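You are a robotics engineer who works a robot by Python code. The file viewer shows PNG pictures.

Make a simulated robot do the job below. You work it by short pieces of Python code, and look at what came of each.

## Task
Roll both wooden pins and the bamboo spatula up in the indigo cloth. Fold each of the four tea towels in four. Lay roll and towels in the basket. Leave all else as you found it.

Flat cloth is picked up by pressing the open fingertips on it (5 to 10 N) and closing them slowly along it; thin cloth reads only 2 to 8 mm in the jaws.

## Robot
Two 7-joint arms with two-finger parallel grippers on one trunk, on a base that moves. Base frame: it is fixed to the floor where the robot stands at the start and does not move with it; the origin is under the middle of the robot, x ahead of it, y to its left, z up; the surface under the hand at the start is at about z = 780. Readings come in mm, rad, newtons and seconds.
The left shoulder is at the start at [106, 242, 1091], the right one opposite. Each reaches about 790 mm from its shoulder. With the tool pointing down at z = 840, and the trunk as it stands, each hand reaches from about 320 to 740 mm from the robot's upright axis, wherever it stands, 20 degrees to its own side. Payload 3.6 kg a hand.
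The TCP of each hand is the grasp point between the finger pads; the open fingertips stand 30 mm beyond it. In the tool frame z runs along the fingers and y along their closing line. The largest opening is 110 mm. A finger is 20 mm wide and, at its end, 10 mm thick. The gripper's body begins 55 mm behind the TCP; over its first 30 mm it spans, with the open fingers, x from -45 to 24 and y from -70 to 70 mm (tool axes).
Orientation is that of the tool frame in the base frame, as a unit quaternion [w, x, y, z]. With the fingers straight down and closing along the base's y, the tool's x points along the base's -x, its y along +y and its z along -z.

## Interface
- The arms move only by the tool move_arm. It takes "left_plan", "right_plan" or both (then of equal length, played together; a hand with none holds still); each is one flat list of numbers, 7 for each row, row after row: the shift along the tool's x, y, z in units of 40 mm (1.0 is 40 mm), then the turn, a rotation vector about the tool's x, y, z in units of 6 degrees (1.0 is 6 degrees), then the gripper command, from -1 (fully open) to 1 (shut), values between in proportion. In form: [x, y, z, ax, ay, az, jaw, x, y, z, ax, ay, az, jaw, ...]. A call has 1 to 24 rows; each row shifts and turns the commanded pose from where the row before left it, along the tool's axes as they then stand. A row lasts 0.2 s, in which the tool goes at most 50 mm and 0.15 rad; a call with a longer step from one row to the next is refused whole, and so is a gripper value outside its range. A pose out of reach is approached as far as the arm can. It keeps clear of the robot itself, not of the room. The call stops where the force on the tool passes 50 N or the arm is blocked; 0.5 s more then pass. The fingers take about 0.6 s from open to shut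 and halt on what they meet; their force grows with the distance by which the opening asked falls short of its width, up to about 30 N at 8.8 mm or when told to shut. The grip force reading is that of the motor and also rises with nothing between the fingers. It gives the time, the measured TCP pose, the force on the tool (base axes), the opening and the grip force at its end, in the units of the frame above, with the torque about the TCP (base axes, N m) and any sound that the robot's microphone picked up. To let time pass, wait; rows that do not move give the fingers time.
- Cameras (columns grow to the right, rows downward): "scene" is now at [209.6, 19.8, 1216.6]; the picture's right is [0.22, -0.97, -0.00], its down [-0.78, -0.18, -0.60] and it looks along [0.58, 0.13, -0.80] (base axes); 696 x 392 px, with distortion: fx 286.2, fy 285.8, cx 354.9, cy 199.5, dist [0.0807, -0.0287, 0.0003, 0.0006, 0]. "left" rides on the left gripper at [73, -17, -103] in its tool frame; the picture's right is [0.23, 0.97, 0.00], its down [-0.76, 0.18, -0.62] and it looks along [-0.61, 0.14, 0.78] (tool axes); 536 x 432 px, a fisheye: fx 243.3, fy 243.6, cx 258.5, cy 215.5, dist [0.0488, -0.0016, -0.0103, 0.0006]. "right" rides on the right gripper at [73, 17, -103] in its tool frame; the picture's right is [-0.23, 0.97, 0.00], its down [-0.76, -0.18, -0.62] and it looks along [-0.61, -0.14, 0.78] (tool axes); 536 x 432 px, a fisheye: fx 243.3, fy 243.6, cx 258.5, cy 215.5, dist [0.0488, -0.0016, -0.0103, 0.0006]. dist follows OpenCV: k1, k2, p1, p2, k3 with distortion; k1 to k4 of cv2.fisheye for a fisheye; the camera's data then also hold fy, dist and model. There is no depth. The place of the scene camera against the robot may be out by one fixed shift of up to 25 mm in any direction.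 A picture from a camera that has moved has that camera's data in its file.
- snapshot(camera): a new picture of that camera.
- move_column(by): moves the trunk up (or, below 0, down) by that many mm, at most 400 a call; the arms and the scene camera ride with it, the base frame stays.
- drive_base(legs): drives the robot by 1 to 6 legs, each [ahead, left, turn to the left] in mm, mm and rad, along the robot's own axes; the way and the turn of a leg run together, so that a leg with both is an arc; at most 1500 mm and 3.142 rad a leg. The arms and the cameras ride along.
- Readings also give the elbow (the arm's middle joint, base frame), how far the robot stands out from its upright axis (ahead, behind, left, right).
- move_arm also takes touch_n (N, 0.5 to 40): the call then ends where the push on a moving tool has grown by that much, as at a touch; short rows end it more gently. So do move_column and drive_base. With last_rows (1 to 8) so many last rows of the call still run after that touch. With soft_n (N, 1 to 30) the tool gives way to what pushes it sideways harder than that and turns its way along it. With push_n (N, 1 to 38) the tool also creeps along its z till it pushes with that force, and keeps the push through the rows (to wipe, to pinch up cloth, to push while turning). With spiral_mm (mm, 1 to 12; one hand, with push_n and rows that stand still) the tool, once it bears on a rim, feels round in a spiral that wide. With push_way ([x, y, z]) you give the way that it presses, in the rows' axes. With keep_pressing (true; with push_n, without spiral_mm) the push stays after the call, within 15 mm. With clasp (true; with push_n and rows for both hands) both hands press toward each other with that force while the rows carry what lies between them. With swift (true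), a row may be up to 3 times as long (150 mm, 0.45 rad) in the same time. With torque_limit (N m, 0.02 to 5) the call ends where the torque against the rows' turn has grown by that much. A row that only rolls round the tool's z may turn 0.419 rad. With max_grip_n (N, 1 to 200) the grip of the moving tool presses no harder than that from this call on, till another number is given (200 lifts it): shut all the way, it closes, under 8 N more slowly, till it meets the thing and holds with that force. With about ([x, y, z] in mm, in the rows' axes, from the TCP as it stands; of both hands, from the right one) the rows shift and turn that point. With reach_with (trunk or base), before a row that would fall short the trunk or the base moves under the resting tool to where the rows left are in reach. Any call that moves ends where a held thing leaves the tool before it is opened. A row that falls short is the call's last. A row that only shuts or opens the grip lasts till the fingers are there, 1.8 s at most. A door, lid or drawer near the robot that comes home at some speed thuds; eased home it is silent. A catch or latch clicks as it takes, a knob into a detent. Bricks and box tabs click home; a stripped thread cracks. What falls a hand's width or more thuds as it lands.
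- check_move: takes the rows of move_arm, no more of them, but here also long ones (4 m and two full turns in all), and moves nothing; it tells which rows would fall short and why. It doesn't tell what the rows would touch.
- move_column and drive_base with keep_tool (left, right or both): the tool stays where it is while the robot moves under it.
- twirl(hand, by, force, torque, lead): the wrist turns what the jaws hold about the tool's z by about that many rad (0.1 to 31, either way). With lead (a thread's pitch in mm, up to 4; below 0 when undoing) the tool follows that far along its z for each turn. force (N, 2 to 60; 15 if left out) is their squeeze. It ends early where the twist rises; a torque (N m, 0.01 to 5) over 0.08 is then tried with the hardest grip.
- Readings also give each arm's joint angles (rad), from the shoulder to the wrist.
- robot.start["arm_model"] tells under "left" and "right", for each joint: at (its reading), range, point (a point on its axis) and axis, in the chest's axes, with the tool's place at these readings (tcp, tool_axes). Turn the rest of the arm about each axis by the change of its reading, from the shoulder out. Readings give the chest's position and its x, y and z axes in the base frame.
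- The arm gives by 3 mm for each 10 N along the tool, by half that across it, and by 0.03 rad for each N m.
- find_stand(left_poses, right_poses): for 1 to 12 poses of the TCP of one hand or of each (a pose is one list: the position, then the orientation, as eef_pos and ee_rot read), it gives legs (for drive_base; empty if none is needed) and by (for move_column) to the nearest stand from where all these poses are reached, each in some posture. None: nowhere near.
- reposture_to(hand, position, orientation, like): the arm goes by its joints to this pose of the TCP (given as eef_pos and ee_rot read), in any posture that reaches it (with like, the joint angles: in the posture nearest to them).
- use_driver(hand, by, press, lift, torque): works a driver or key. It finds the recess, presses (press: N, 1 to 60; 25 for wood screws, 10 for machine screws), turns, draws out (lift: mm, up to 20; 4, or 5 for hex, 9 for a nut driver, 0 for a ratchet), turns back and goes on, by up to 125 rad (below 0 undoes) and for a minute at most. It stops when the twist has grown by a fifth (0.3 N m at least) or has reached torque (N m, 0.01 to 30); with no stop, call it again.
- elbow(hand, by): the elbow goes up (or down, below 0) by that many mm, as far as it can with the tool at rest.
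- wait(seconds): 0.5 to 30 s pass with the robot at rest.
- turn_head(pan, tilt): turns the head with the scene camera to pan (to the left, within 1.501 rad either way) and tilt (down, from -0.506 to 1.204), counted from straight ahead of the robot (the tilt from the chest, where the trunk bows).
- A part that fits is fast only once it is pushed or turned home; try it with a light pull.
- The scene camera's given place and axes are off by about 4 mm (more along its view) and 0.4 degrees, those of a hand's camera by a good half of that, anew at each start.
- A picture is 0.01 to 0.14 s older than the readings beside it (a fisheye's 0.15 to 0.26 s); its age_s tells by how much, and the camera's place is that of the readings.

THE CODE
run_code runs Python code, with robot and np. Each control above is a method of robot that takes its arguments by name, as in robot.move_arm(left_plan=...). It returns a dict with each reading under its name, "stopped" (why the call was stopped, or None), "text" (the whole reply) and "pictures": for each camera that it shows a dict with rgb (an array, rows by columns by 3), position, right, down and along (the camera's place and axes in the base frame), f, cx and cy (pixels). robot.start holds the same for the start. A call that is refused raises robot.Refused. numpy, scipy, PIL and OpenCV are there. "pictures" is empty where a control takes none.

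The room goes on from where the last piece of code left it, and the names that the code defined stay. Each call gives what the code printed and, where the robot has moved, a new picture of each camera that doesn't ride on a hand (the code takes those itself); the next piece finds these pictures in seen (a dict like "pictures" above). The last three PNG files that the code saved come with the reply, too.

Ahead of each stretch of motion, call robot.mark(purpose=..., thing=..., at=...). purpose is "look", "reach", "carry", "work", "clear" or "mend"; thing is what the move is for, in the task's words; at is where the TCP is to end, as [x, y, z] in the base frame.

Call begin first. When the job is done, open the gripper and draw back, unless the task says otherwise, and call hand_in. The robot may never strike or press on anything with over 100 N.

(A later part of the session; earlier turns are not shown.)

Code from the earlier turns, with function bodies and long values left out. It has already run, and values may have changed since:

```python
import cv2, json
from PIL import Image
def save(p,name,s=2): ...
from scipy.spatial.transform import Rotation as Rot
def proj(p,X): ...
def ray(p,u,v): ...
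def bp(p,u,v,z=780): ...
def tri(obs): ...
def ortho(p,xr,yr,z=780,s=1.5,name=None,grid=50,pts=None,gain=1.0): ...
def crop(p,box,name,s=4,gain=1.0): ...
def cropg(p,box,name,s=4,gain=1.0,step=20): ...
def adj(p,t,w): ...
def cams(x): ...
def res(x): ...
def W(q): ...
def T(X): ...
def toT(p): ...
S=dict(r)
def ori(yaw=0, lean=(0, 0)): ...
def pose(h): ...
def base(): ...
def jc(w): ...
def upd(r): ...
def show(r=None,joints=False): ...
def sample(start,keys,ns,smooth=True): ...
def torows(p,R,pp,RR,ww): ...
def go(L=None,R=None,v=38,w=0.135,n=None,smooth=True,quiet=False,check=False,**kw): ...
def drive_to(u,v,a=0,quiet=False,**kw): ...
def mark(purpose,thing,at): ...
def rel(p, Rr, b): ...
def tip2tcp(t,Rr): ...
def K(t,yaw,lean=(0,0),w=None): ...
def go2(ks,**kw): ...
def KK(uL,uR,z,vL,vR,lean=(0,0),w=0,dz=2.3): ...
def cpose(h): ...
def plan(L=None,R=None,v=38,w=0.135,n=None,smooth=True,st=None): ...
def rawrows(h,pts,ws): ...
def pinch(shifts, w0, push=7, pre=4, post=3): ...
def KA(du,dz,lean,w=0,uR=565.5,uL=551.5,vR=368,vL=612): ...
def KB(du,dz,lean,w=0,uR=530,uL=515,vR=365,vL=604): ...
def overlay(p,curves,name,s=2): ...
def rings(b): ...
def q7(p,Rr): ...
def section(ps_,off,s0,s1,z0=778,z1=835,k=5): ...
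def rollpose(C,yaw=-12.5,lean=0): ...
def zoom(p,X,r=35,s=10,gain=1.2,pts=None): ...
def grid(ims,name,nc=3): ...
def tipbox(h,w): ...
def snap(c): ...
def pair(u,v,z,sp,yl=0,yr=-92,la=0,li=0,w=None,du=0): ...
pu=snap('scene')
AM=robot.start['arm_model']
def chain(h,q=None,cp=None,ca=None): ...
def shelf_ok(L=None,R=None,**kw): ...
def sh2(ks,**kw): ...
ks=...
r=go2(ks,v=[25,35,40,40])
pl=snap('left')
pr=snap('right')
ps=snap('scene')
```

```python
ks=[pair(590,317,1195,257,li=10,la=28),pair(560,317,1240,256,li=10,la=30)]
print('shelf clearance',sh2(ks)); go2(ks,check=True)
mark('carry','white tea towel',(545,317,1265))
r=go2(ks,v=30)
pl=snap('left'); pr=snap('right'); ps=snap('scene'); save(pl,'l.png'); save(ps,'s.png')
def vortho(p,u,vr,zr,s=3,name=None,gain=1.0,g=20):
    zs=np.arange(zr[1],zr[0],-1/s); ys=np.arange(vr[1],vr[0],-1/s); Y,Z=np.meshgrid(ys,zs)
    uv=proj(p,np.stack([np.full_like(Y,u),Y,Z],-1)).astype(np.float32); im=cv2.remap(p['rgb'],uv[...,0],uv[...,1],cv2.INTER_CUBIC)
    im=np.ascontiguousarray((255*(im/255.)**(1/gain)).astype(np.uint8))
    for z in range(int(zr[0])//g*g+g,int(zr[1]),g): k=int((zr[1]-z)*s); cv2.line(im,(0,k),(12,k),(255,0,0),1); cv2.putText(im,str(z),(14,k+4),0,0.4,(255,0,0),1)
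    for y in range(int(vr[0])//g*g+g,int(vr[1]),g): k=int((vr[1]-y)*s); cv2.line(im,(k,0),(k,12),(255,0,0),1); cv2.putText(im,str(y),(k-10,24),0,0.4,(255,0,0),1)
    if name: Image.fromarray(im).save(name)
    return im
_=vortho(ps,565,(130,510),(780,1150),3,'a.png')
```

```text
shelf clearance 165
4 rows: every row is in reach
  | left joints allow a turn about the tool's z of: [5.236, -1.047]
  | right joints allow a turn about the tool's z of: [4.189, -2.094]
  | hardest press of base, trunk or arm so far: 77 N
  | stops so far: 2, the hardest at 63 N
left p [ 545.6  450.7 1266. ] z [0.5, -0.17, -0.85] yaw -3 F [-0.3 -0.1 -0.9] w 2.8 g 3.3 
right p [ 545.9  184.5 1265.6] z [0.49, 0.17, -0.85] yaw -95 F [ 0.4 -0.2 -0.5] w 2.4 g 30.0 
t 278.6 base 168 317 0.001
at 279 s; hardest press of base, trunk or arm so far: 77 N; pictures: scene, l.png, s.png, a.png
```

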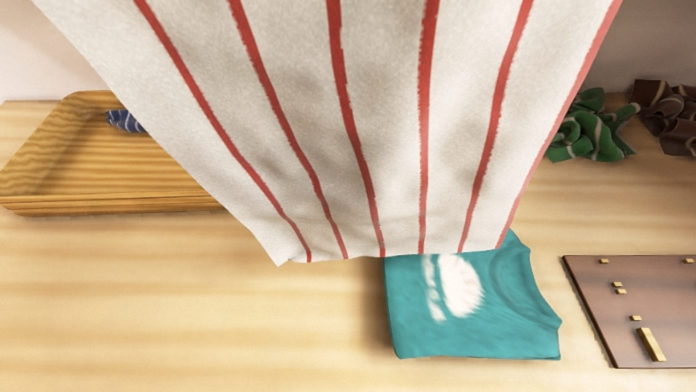

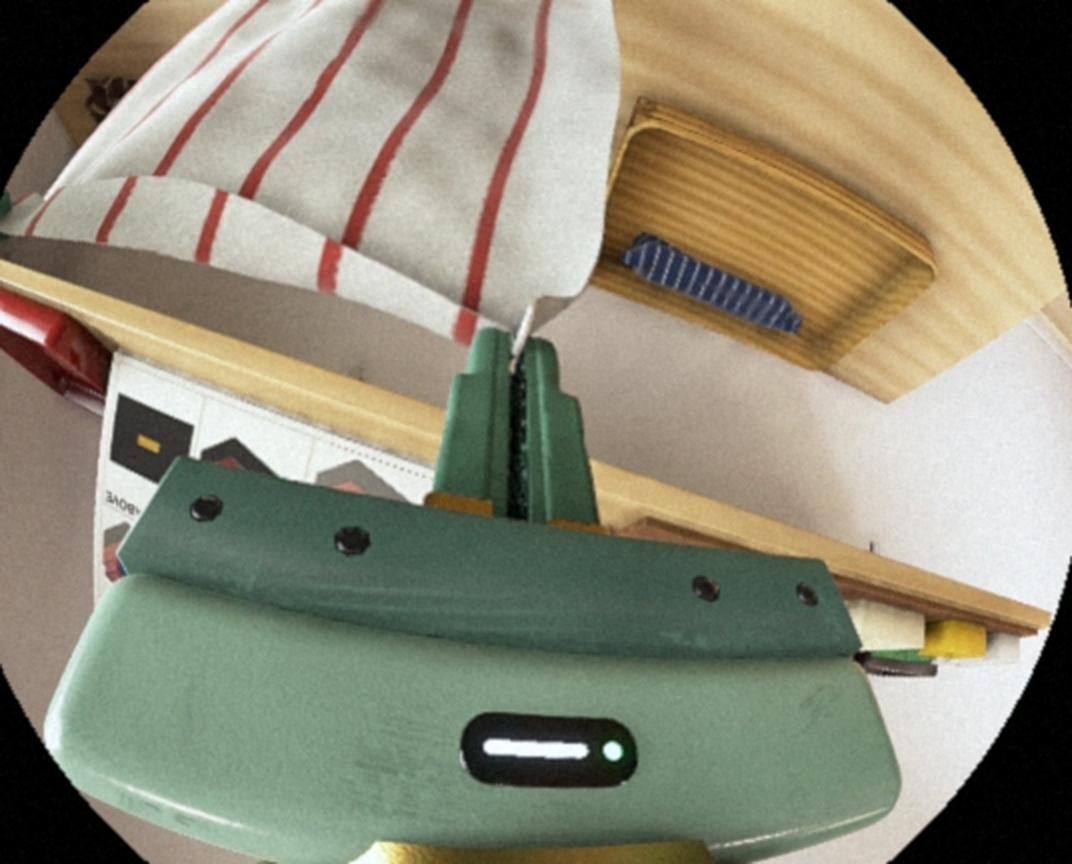

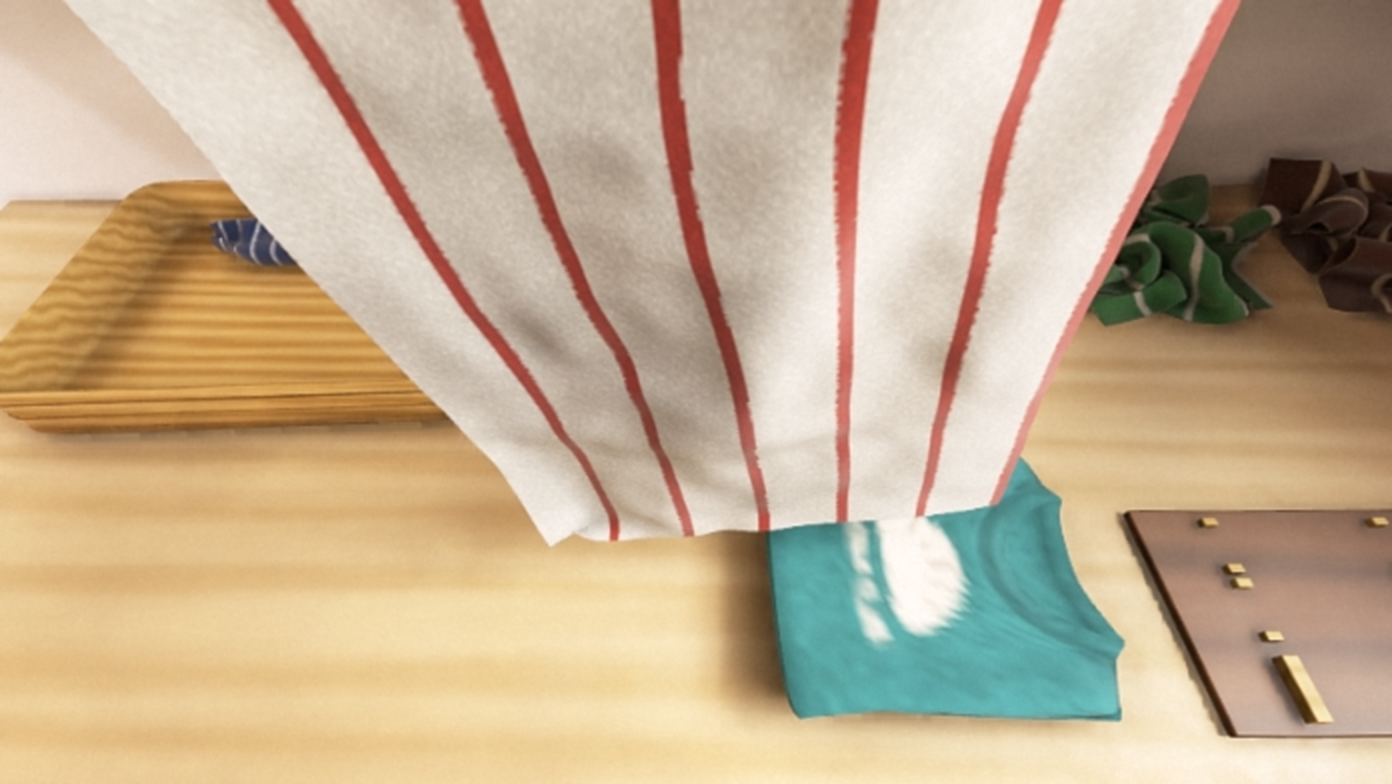

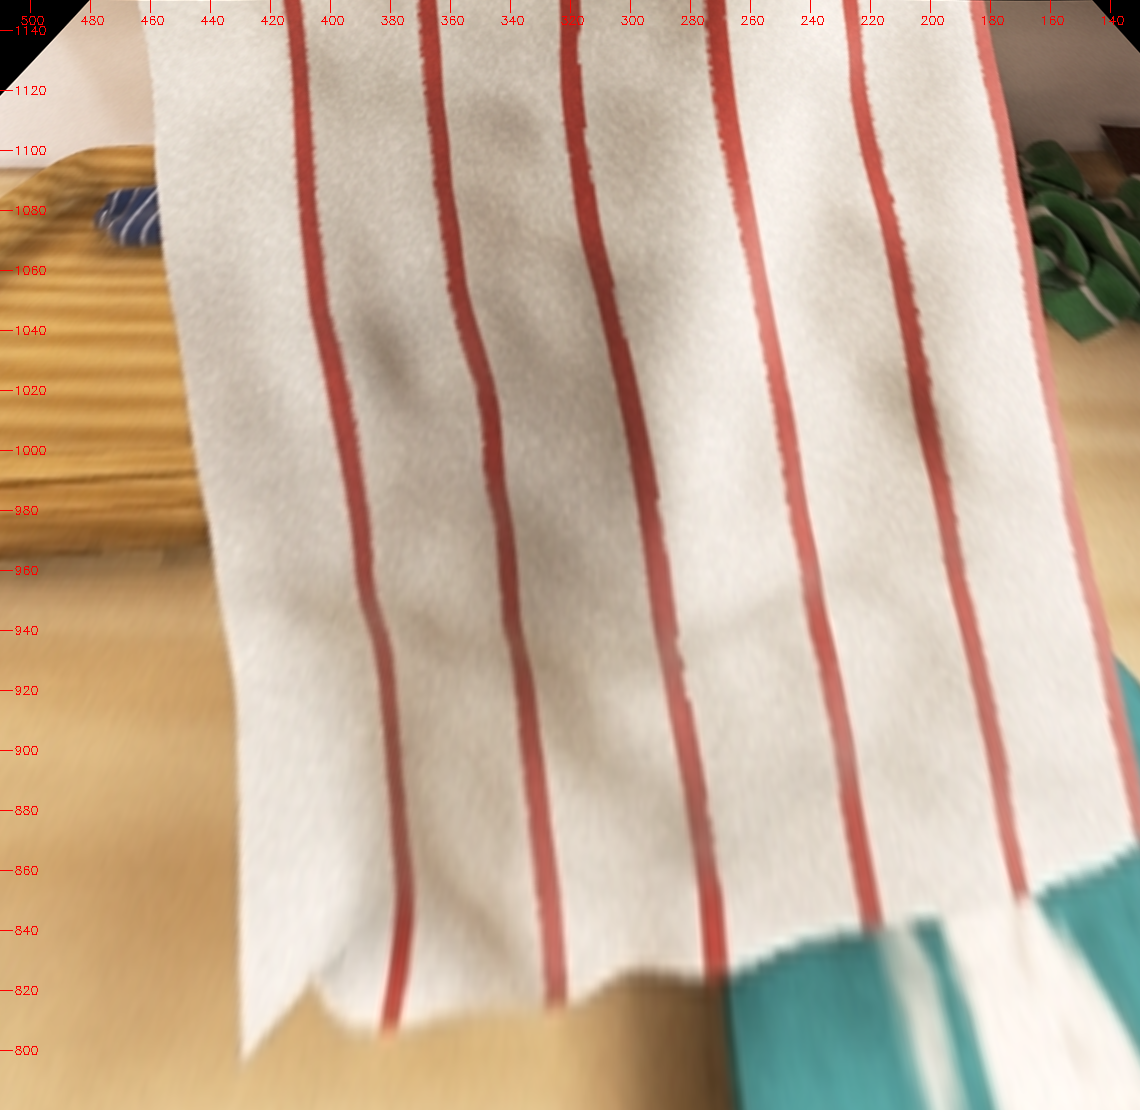

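```python
def stand(Lp,Rp):
    r=robot.find_stand(left_poses=[q7(k[0],k[1]) for k in Lp],right_poses=[q7(k[0],k[1]) for k in Rp]); return r['text']
b=base()
for du in (0,40):
  for dv in (0,70,140):
    vc=b[1]+dv
    ks=[pair(560+du,vc,1100,250,li=8,la=20),pair(640+du,vc,980,250,li=8,la=22),pair(540+du,vc,880,250,li=5,la=8),pair(470+du,vc,790,250,li=0,la=0)]
    print(du,dv,'S-lay',end=' '); go2(ks,check=True)
    ks+= [(K((470+du,vc+100,840),0),K((580+du,vc-90,850),-50)),(K((478+du,vc,786),0),K((650+du,vc,786),0))]
    print('   + pinch',end=' '); go2(ks,check=True)
```

```text
0 0 S-lay 15 rows: left hand would fall short: row 14 (row 14: joint 4 at its end (1 is at the shoulder); short by 13.0 mm and 0.017 rad; the last pose is in reach with the trunk moved by 50.0 mm; with reach_with the robot looks for a place from which the rows are in reach)
right hand would fall short: row 14 (row 14: joint 4 at its end (1 is at the shoulder); short by 13.0 mm and 0.017 rad; the last pose is in reach with the trunk moved by 50.0 mm; with reach_with the robot looks for a place from which the rows are in reach)
   + pinch 28 rows: left hand would fall short: row 11, 12, 13, 15, 16, 17, 18, 19, 20, 21, 22, 23, 24 (row 11: joint 4 at its end (1 is at the shoulder); short by 8.0 mm and 0.0 rad; the last pose is in reach with the trunk moved by 50.0 mm; with reach_with the robot looks for a place from which the rows are in reach)
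right hand would fall short: row 11, 12, 13 (row 11: joint 4 at its end (1 is at the shoulder); short by 8.0 mm and 0.0 rad; another posture of the arm reaches the last pose; with reach_with the robot looks for a place from which the rows are in reach)
0 70 S-lay 16 rows: left hand would fall short: row 13, 14, 15, 16 (row 13: joint 4 at its end (1 is at the shoulder); short by 18.0 mm and 0.035 rad; the last pose is in reach with the trunk moved by 50.0 mm; with reach_with the robot looks for a place from which the rows are in reach)
   + pinch 29 rows: left hand would fall short: row 11, 12, 13, 14, 15, 16, 17, 18, 19, 20, 21, 22, 23, 24 (row 11: joint 4 at its end (1 is at the shoulder); short by 18.0 mm and 0.035 rad; the last pose is in reach with the trunk moved by 50.0 mm; with reach_with the robot looks for a place from which the rows are in reach)
0 140 S-lay 17 rows: left hand would fall short: row 14, 15, 16, 17 (row 14: joint 4 at its end (1 is at the shoulder); short by 13.0 mm and 0.017 rad; the last pose is in reach with the trunk moved by 50.0 mm; with reach_with the robot looks for a place from which the rows are in reach)
   + pinch 30 rows: left hand would fall short: row 11, 12, 13, 14, 15, 16, 17, 18, 19, 20, 21, 22, 23, 24 (row 11: joint 4 at its end (1 is at the shoulder); short by 11.0 mm and 0.017 rad; another posture of the arm reaches the last pose; with reach_with the robot looks for a place from which the rows are in reach)
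40 0 S-lay 15 rows: every row is in reach
   + pinch 28 rows: every row is in reach
40 70 S-lay 16 rows: every row is in reach
   + pinch 29 rows: every row is in reach
40 140 S-lay 17 rows: every row is in reach
   + pinch 30 rows: left hand would fall short: row 17, 18, 19, 20 (row 17: joint 4 at its end (1 is at the shoulder); short by 14.0 mm and 0.0 rad; another posture of the arm reaches the last pose; with reach_with the robot looks for a place from which the rows are in reach)
at 280 s; hardest press of base, trunk or arm so far: 77 N; pictures: scene
```

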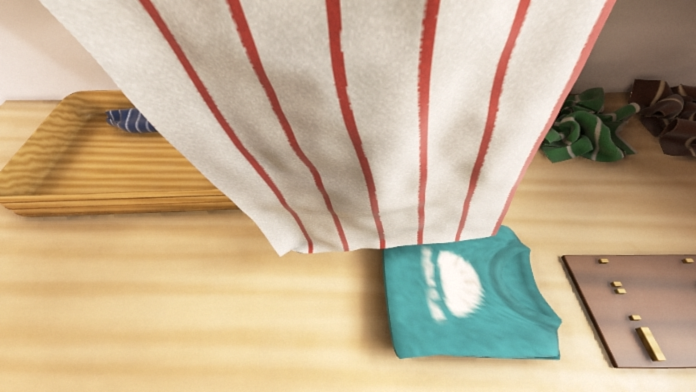

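```python
mark('carry','white tea towel',(490,600,1260))
r=drive_to(105,600,0); b=base()
def pr2(u,z,v=600,sp=254,ang=0,off=28,la=10,li=8,yl=0,yr=-92,w=None):
    a=np.radians(ang)
    return (K((u,v+sp/2,z),yl,lean=(la,-li),w=w),K((u+off*np.sin(a),v-sp/2,z-off*np.cos(a)),yr,lean=(la,li),w=w))
ks=[pr2(452,1215,la=14),pr2(470,1176,la=14),pr2(560,1082,la=18),pr2(660,985,la=24)]
print('shelf clearance',sh2(ks)); t=go2(ks,check=True)
if 'every row' in t:
    mark('work','white tea towel',(648,600,1000))
    r=go2(ks,v=[16,22,30,30])
    pl=snap('left'); ps=snap('scene'); save(pl,'l.png'); ortho(ps,(380,720),(420,800),z=783,s=3.5,grid=20,name='a.png')
```

```text
| hardest press of base, trunk or arm so far: 77 N
  | stops so far: 2, the hardest at 63 N
left p [ 483.8  729.2 1265.9] z [0.5, -0.17, -0.85] yaw -3 F [-0.4 -0.1 -0.4] w 2.8 g 3.1 
right p [ 482.3  462.9 1265.5] z [0.5, 0.17, -0.85] yaw -95 F [ 0.5 -0.9 -0.6] w 2.4 g 30.3 
t 282.8 base 106 599 -0.004
shelf clearance 82
13 rows: left hand would fall short: row 1, 2, 3 (row 1: joint 1, 5 at its end (1 is at the shoulder); short by 10.0 mm and 0.052 rad; another posture of the arm reaches the last pose; with reach_with the robot looks for a place from which the rows are in reach)
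at 283 s; hardest press of base, trunk or arm so far: 77 N; pictures: scene
```

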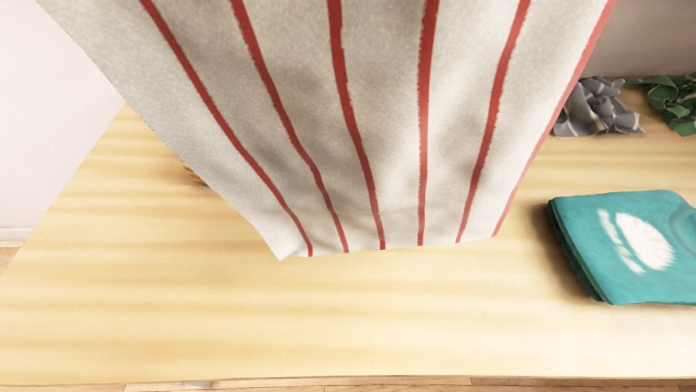

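```python
for la in (22,26,30):
    ks=[pr2(456,1215,la=la+2),pr2(474,1176,la=la),pr2(562,1082,la=la),pr2(660,985,la=24)]
    print('shelf clearance',sh2(ks)); t=go2(ks,check=True)
    if 'every row' in t: break
if 'every row' in t:
    mark('work','white tea towel',(648,600,1000))
    r=go2(ks,v=[16,22,30,30])
    pl=snap('left'); ps=snap('scene'); save(pl,'l.png'); ortho(ps,(380,720),(420,800),z=783,s=3.5,grid=20,name='a.png')
```

```text
shelf clearance 82
12 rows: left hand would fall short: row 1, 2 (row 1: joint 1, 5 at its end (1 is at the shoulder); short by 7.0 mm and 0.017 rad; another posture of the arm reaches the last pose; with reach_with the robot looks for a place from which the rows are in reach)
shelf clearance 82
12 rows: left hand would fall short: row 2 (row 2: joint 1, 5 at its end (1 is at the shoulder); short by 7.0 mm and 0.017 rad; another posture of the arm reaches the last pose; with reach_with the robot looks for a place from which the rows are in reach)
shelf clearance 82
12 rows: every row is in reach
  | left joints allow a turn about the tool's z of: [5.236, -1.222]
  | right joints allow a turn about the tool's z of: [4.189, -2.443]
  | hardest press of base, trunk or arm so far: 77 N
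  | stops so far: 2, the hardest at 63 N
left p [ 647.7  731.8 1011.8] z [0.41, -0.13, -0.9] yaw -2 F [-0.6 -0.2 -0.3] w 2.8 g 3.7 
right p [647.8 470.6 984.8] z [0.41, 0.14, -0.9] yaw -94 F [ 0.2 -0.1 -0.3] w 2.4 g 29.3 
t 288.5 base 106 598 -0.004
at 289 s; hardest press of base, trunk or arm so far: 77 N; pictures: scene, l.png, a.png
```

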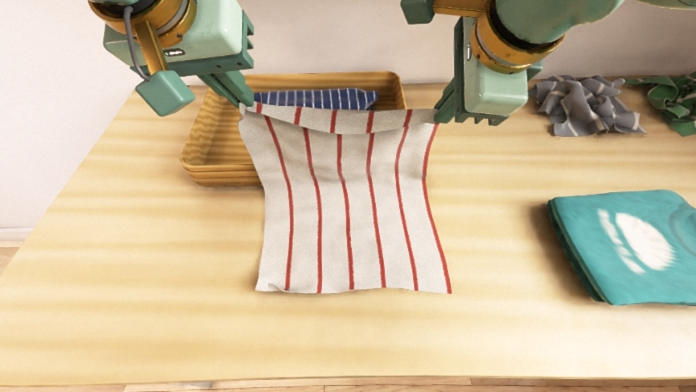

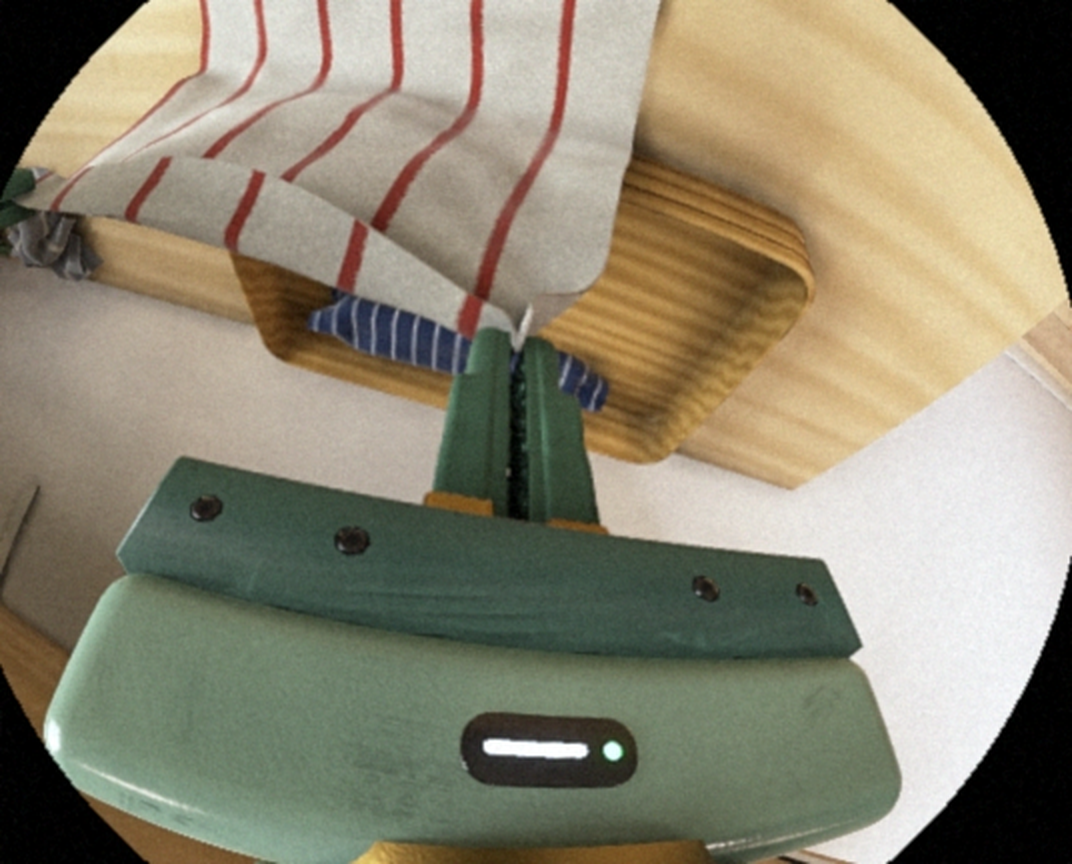

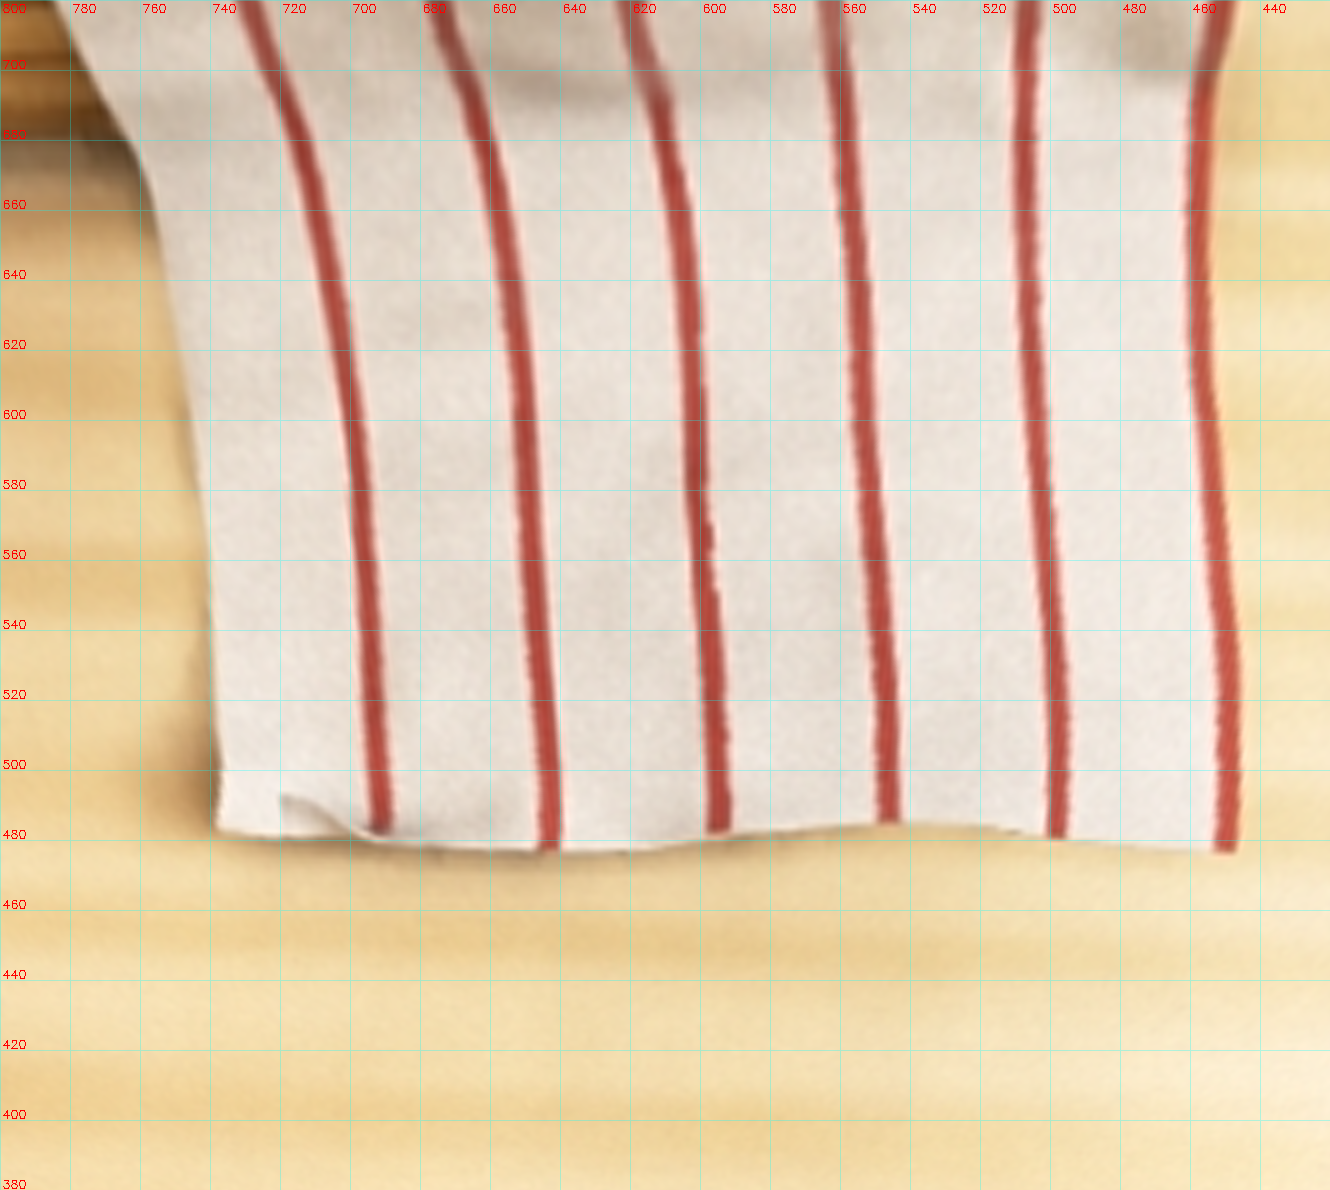

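```python
ks=[pr2(620,950,v=597,sp=252,ang=10,la=20,li=8),pr2(560,891,v=591,sp=251,ang=25,la=14,li=7),pr2(520,843,v=585,sp=250,ang=45,la=8,li=5),pr2(494,806,v=582,sp=249,ang=75,la=3,li=3,off=26)]
t=go2(ks,check=True)
mark('work','white tea towel',(500,582,830))
r=go2(ks,v=[26,28,24,18])
pl=snap('left'); pr=snap('right'); ps=snap('scene'); save(pl,'l.png'); save(pr,'r.png'); ortho(ps,(420,720),(420,800),z=785,s=3.5,grid=20,name='a.png')
```

```text
9 rows: every row is in reach
  | left joints allow a turn about the tool's z of: [5.585, -0.873]
  | right joints allow a turn about the tool's z of: [4.014, -2.793]
  | hardest press of base, trunk or arm so far: 77 N
  | stops so far: 2, the hardest at 63 N
left p [492.1 708.3 836.4] z [0.05, -0.06, -1.0] yaw -0 F [-0.1  0.3 -0.3] w 2.8 g 3.3 
right p [517.2 456.8 829. ] z [0.05, 0.05, -1.0] yaw -92 F [0.  0.2 0.3] w 2.4 g 29.8 
t 291.9 base 106 598 -0.004
at 292 s; hardest press of base, trunk or arm so far: 77 N; pictures: scene, l.png, r.png, a.png
```

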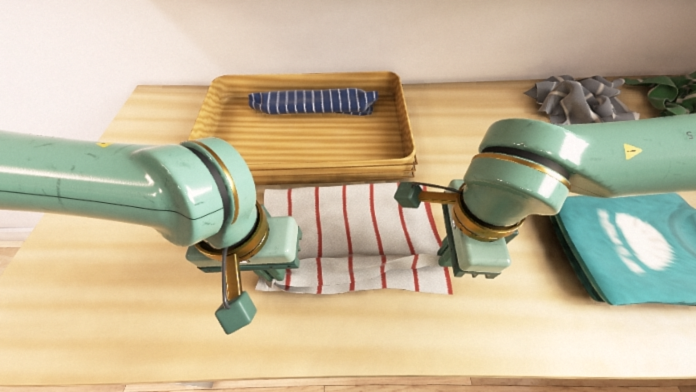

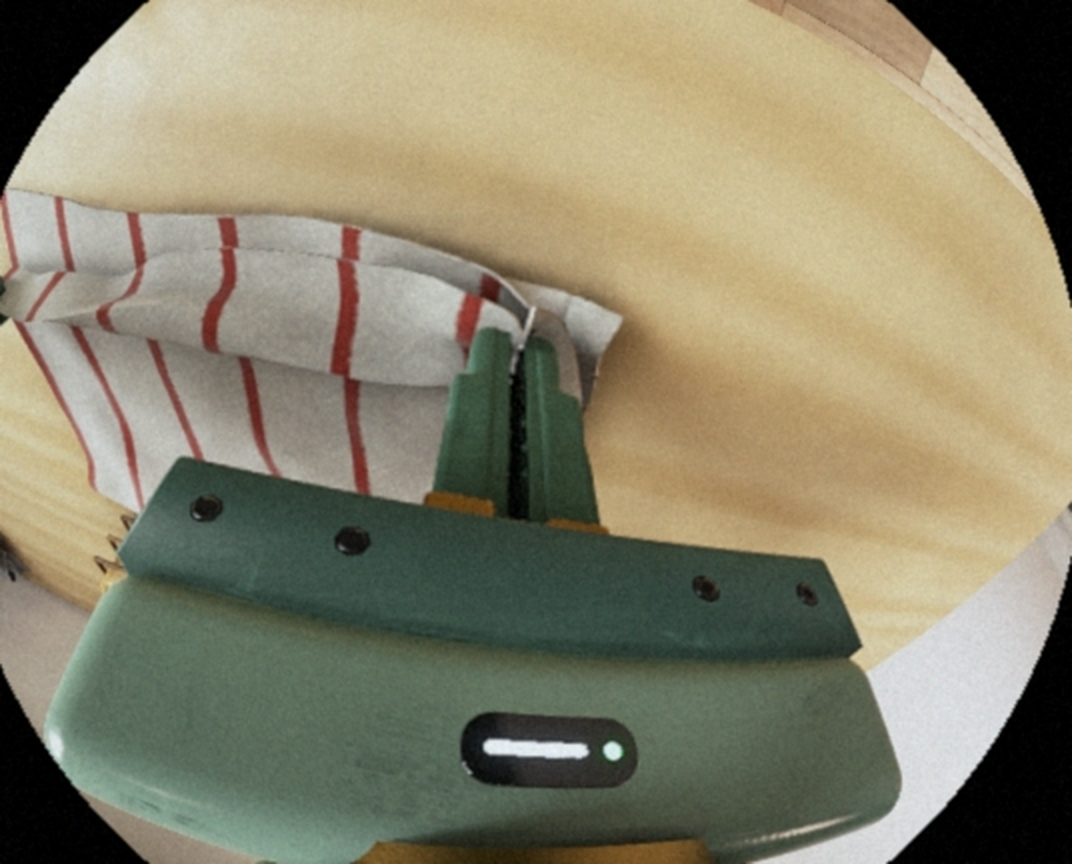

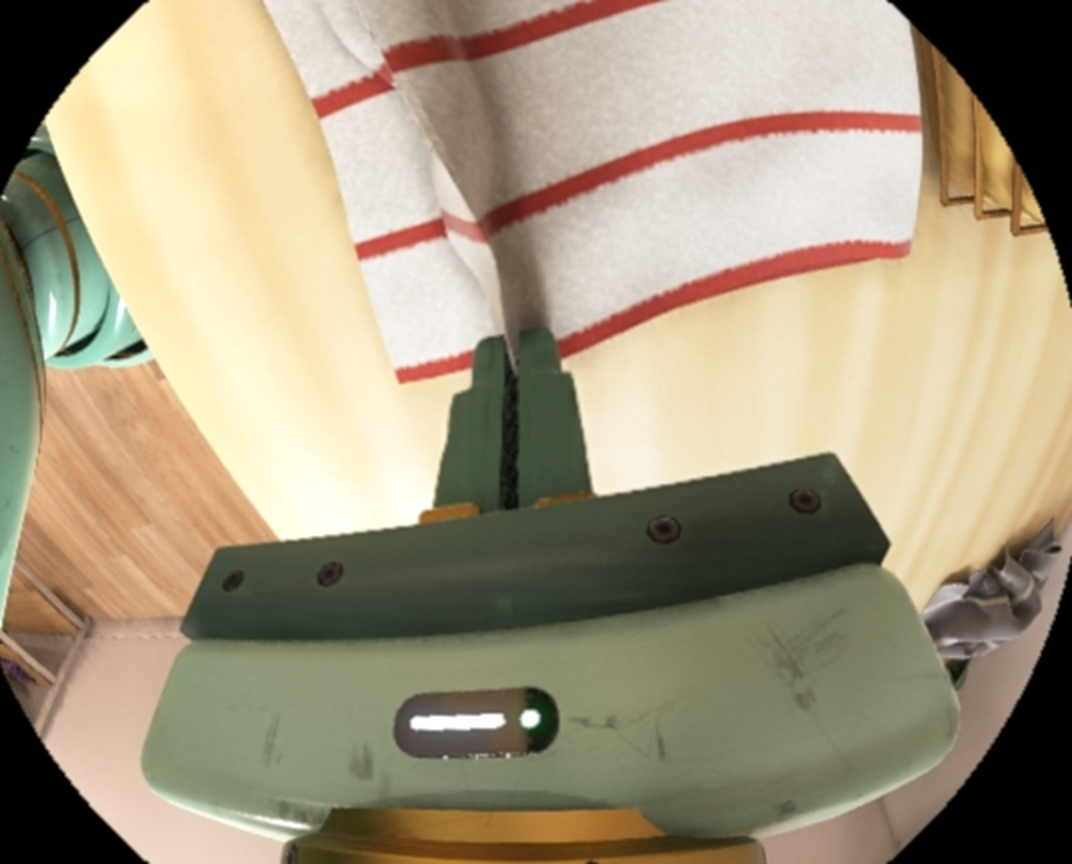

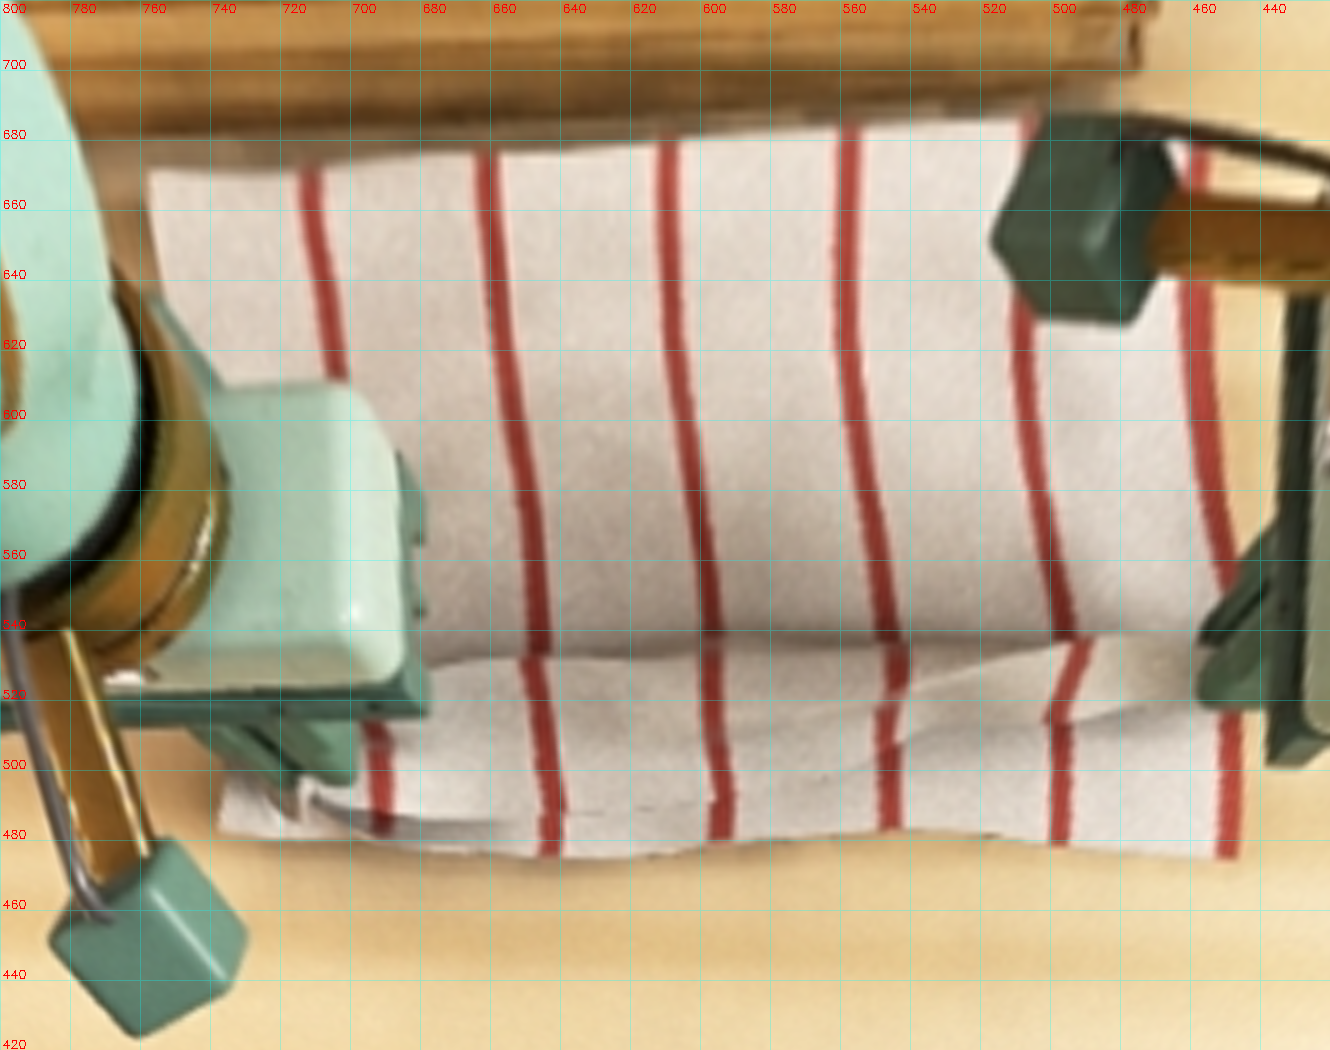

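```python
mark('clear','white tea towel',(500,582,880))
L=[K((486,706,792),0,w=0),K((486,708,793),0,w=44),K((484,716,815),0,w=44),K((482,722,850),0,w=40)]
R=[K((509,458,788),-92,w=0),K((505,458,790),-92,w=44),K((508,452,815),-88,w=44),K((540,430,860),-70,w=40)]
r=go(L=L,R=R,v=[12,12,22,30],n=[1,2,1,2])
pl=snap('left'); pr=snap('right'); ps=snap('scene'); save(pl,'l.png'); save(pr,'r.png'); ortho(ps,(420,720),(420,800),z=785,s=3.5,grid=20,name='a.png')
```

```text
| left joints allow a turn about the tool's z of: [5.76, -0.873]
  | right joints allow a turn about the tool's z of: [4.538, -1.92]
  | hardest press of base, trunk or arm so far: 77 N
  | stops so far: 2, the hardest at 63 N
left p [481.5 721.3 880. ] z [0.0, 0.01, -1.0] yaw -0 F [-0.2  0.1 -0.4] w 40.8 g 0.0 
right p [540.2 429.5 890.1] z [0.0, 0.0, -1.0] yaw -70 F [0.  0.4 0. ] w 40.6 g 0.0 
t 294.2 base 106 598 -0.004
at 294 s; hardest press of base, trunk or arm so far: 77 N; pictures: scene, l.png, r.png, a.png
```

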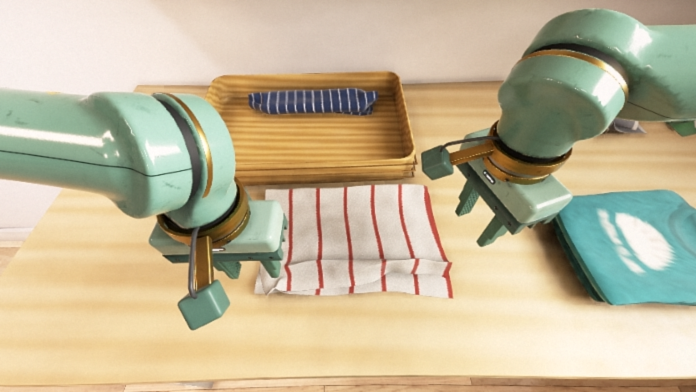

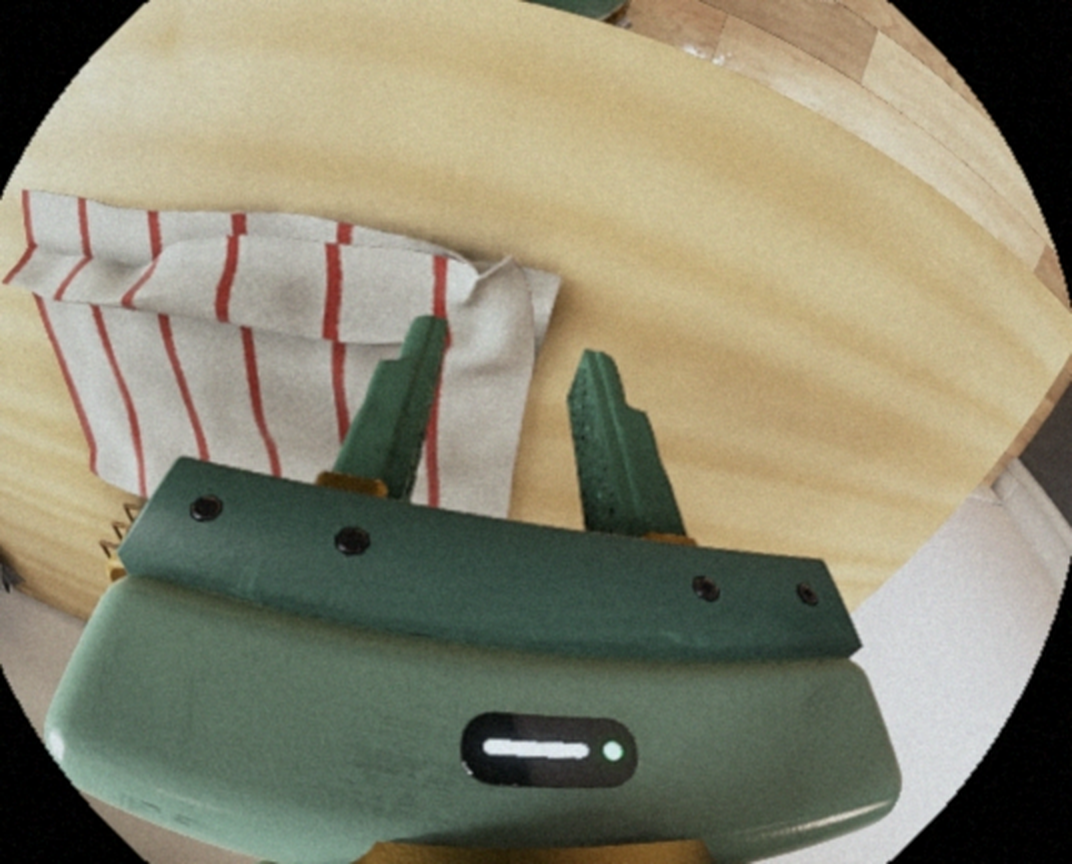

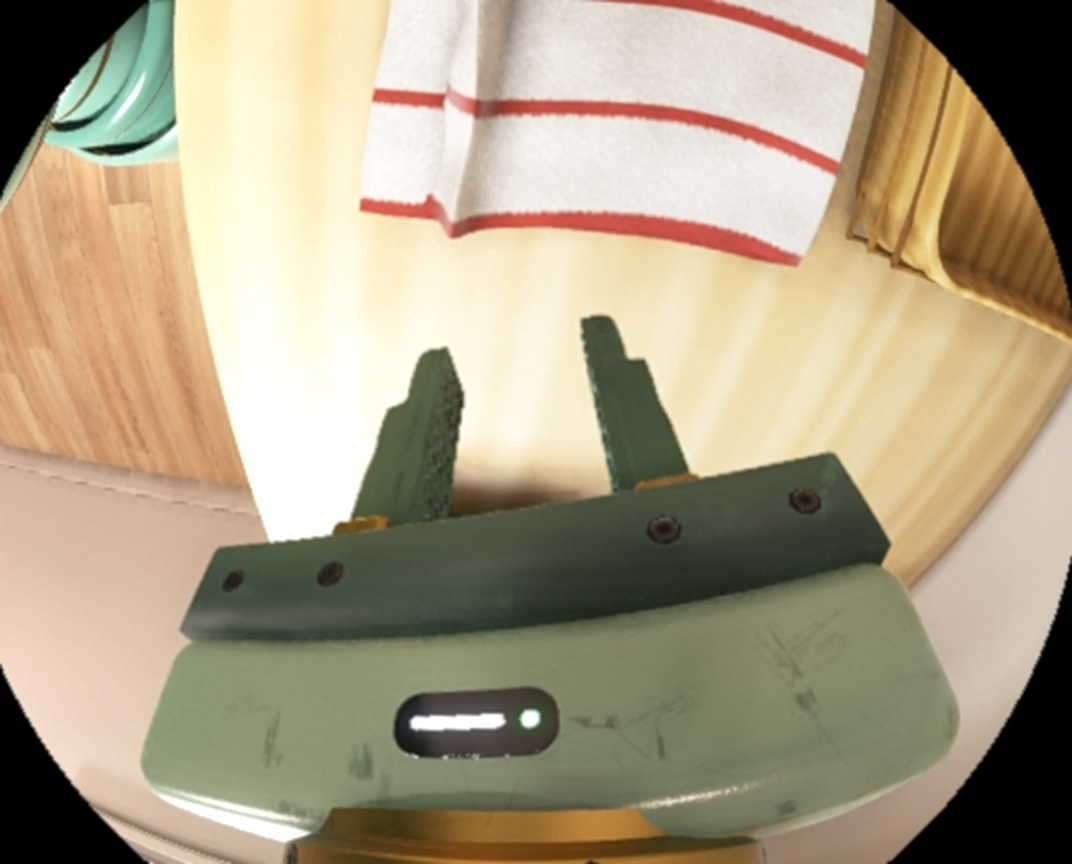

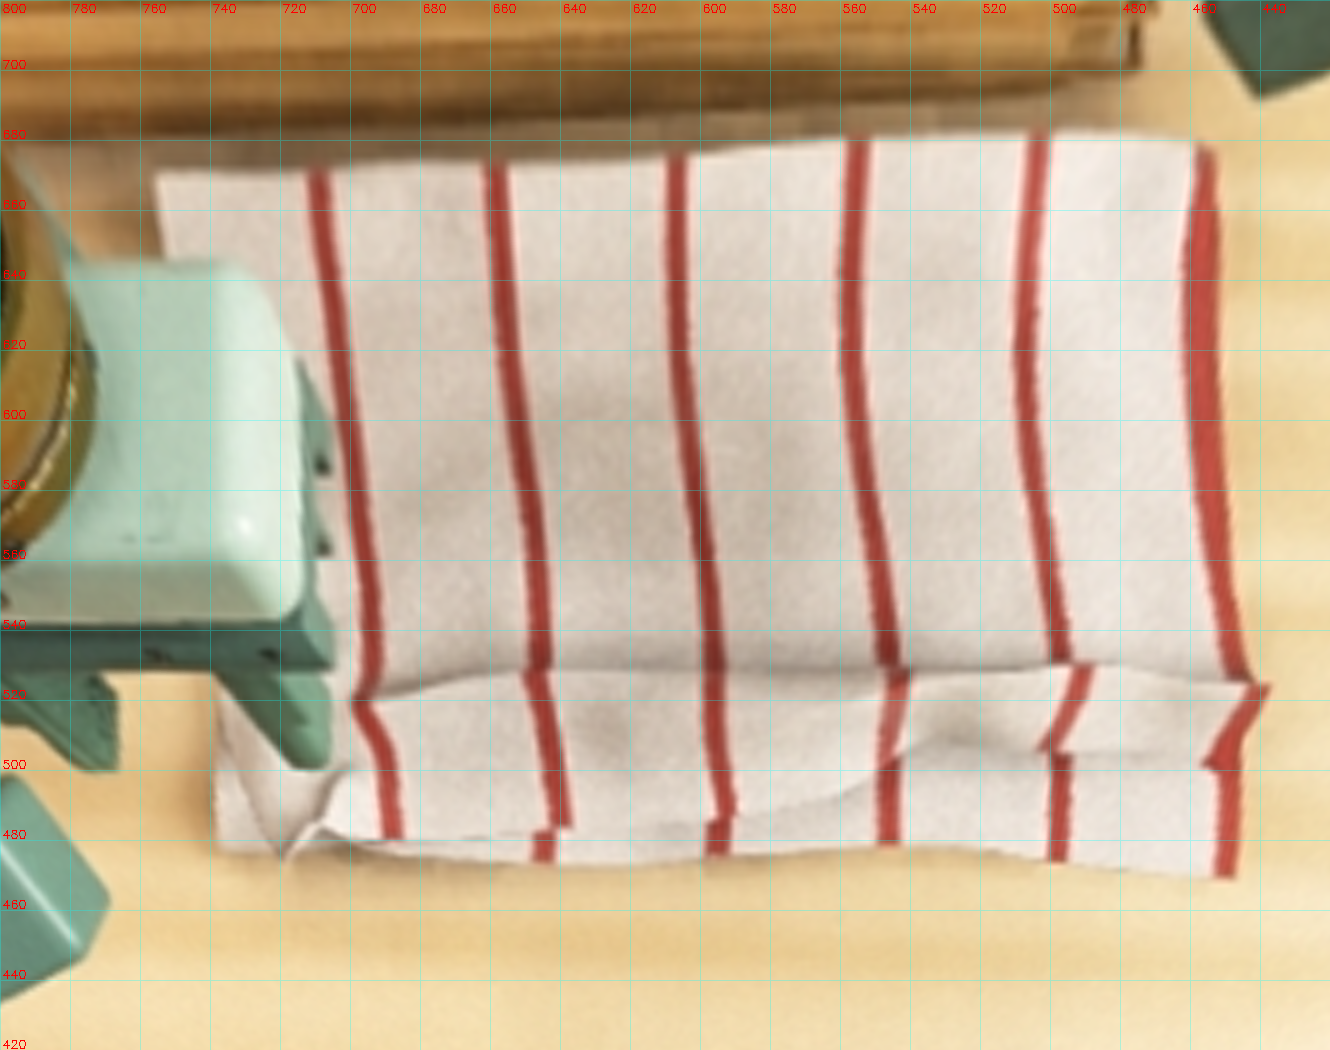

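```python
grid([zoom(pr,(505,470,790),55,8,1.0),zoom(pl,(490,712,790),55,8,1.2),zoom(ps,(505,480,790),44,10,1.0),zoom(ps,(490,712,790),44,10,1.0)],'a.png',nc=2)
a=ortho(pr,(450,560),(425,560),z=785,s=6,grid=10); b=ortho(pl,(450,560),(630,765),z=785,s=6,grid=10,gain=1.2)
Image.fromarray(np.hstack([b,a])).save('b.png')
```

```text
at 294 s; hardest press of base, trunk or arm so far: 77 N; pictures: a.png, b.png
```

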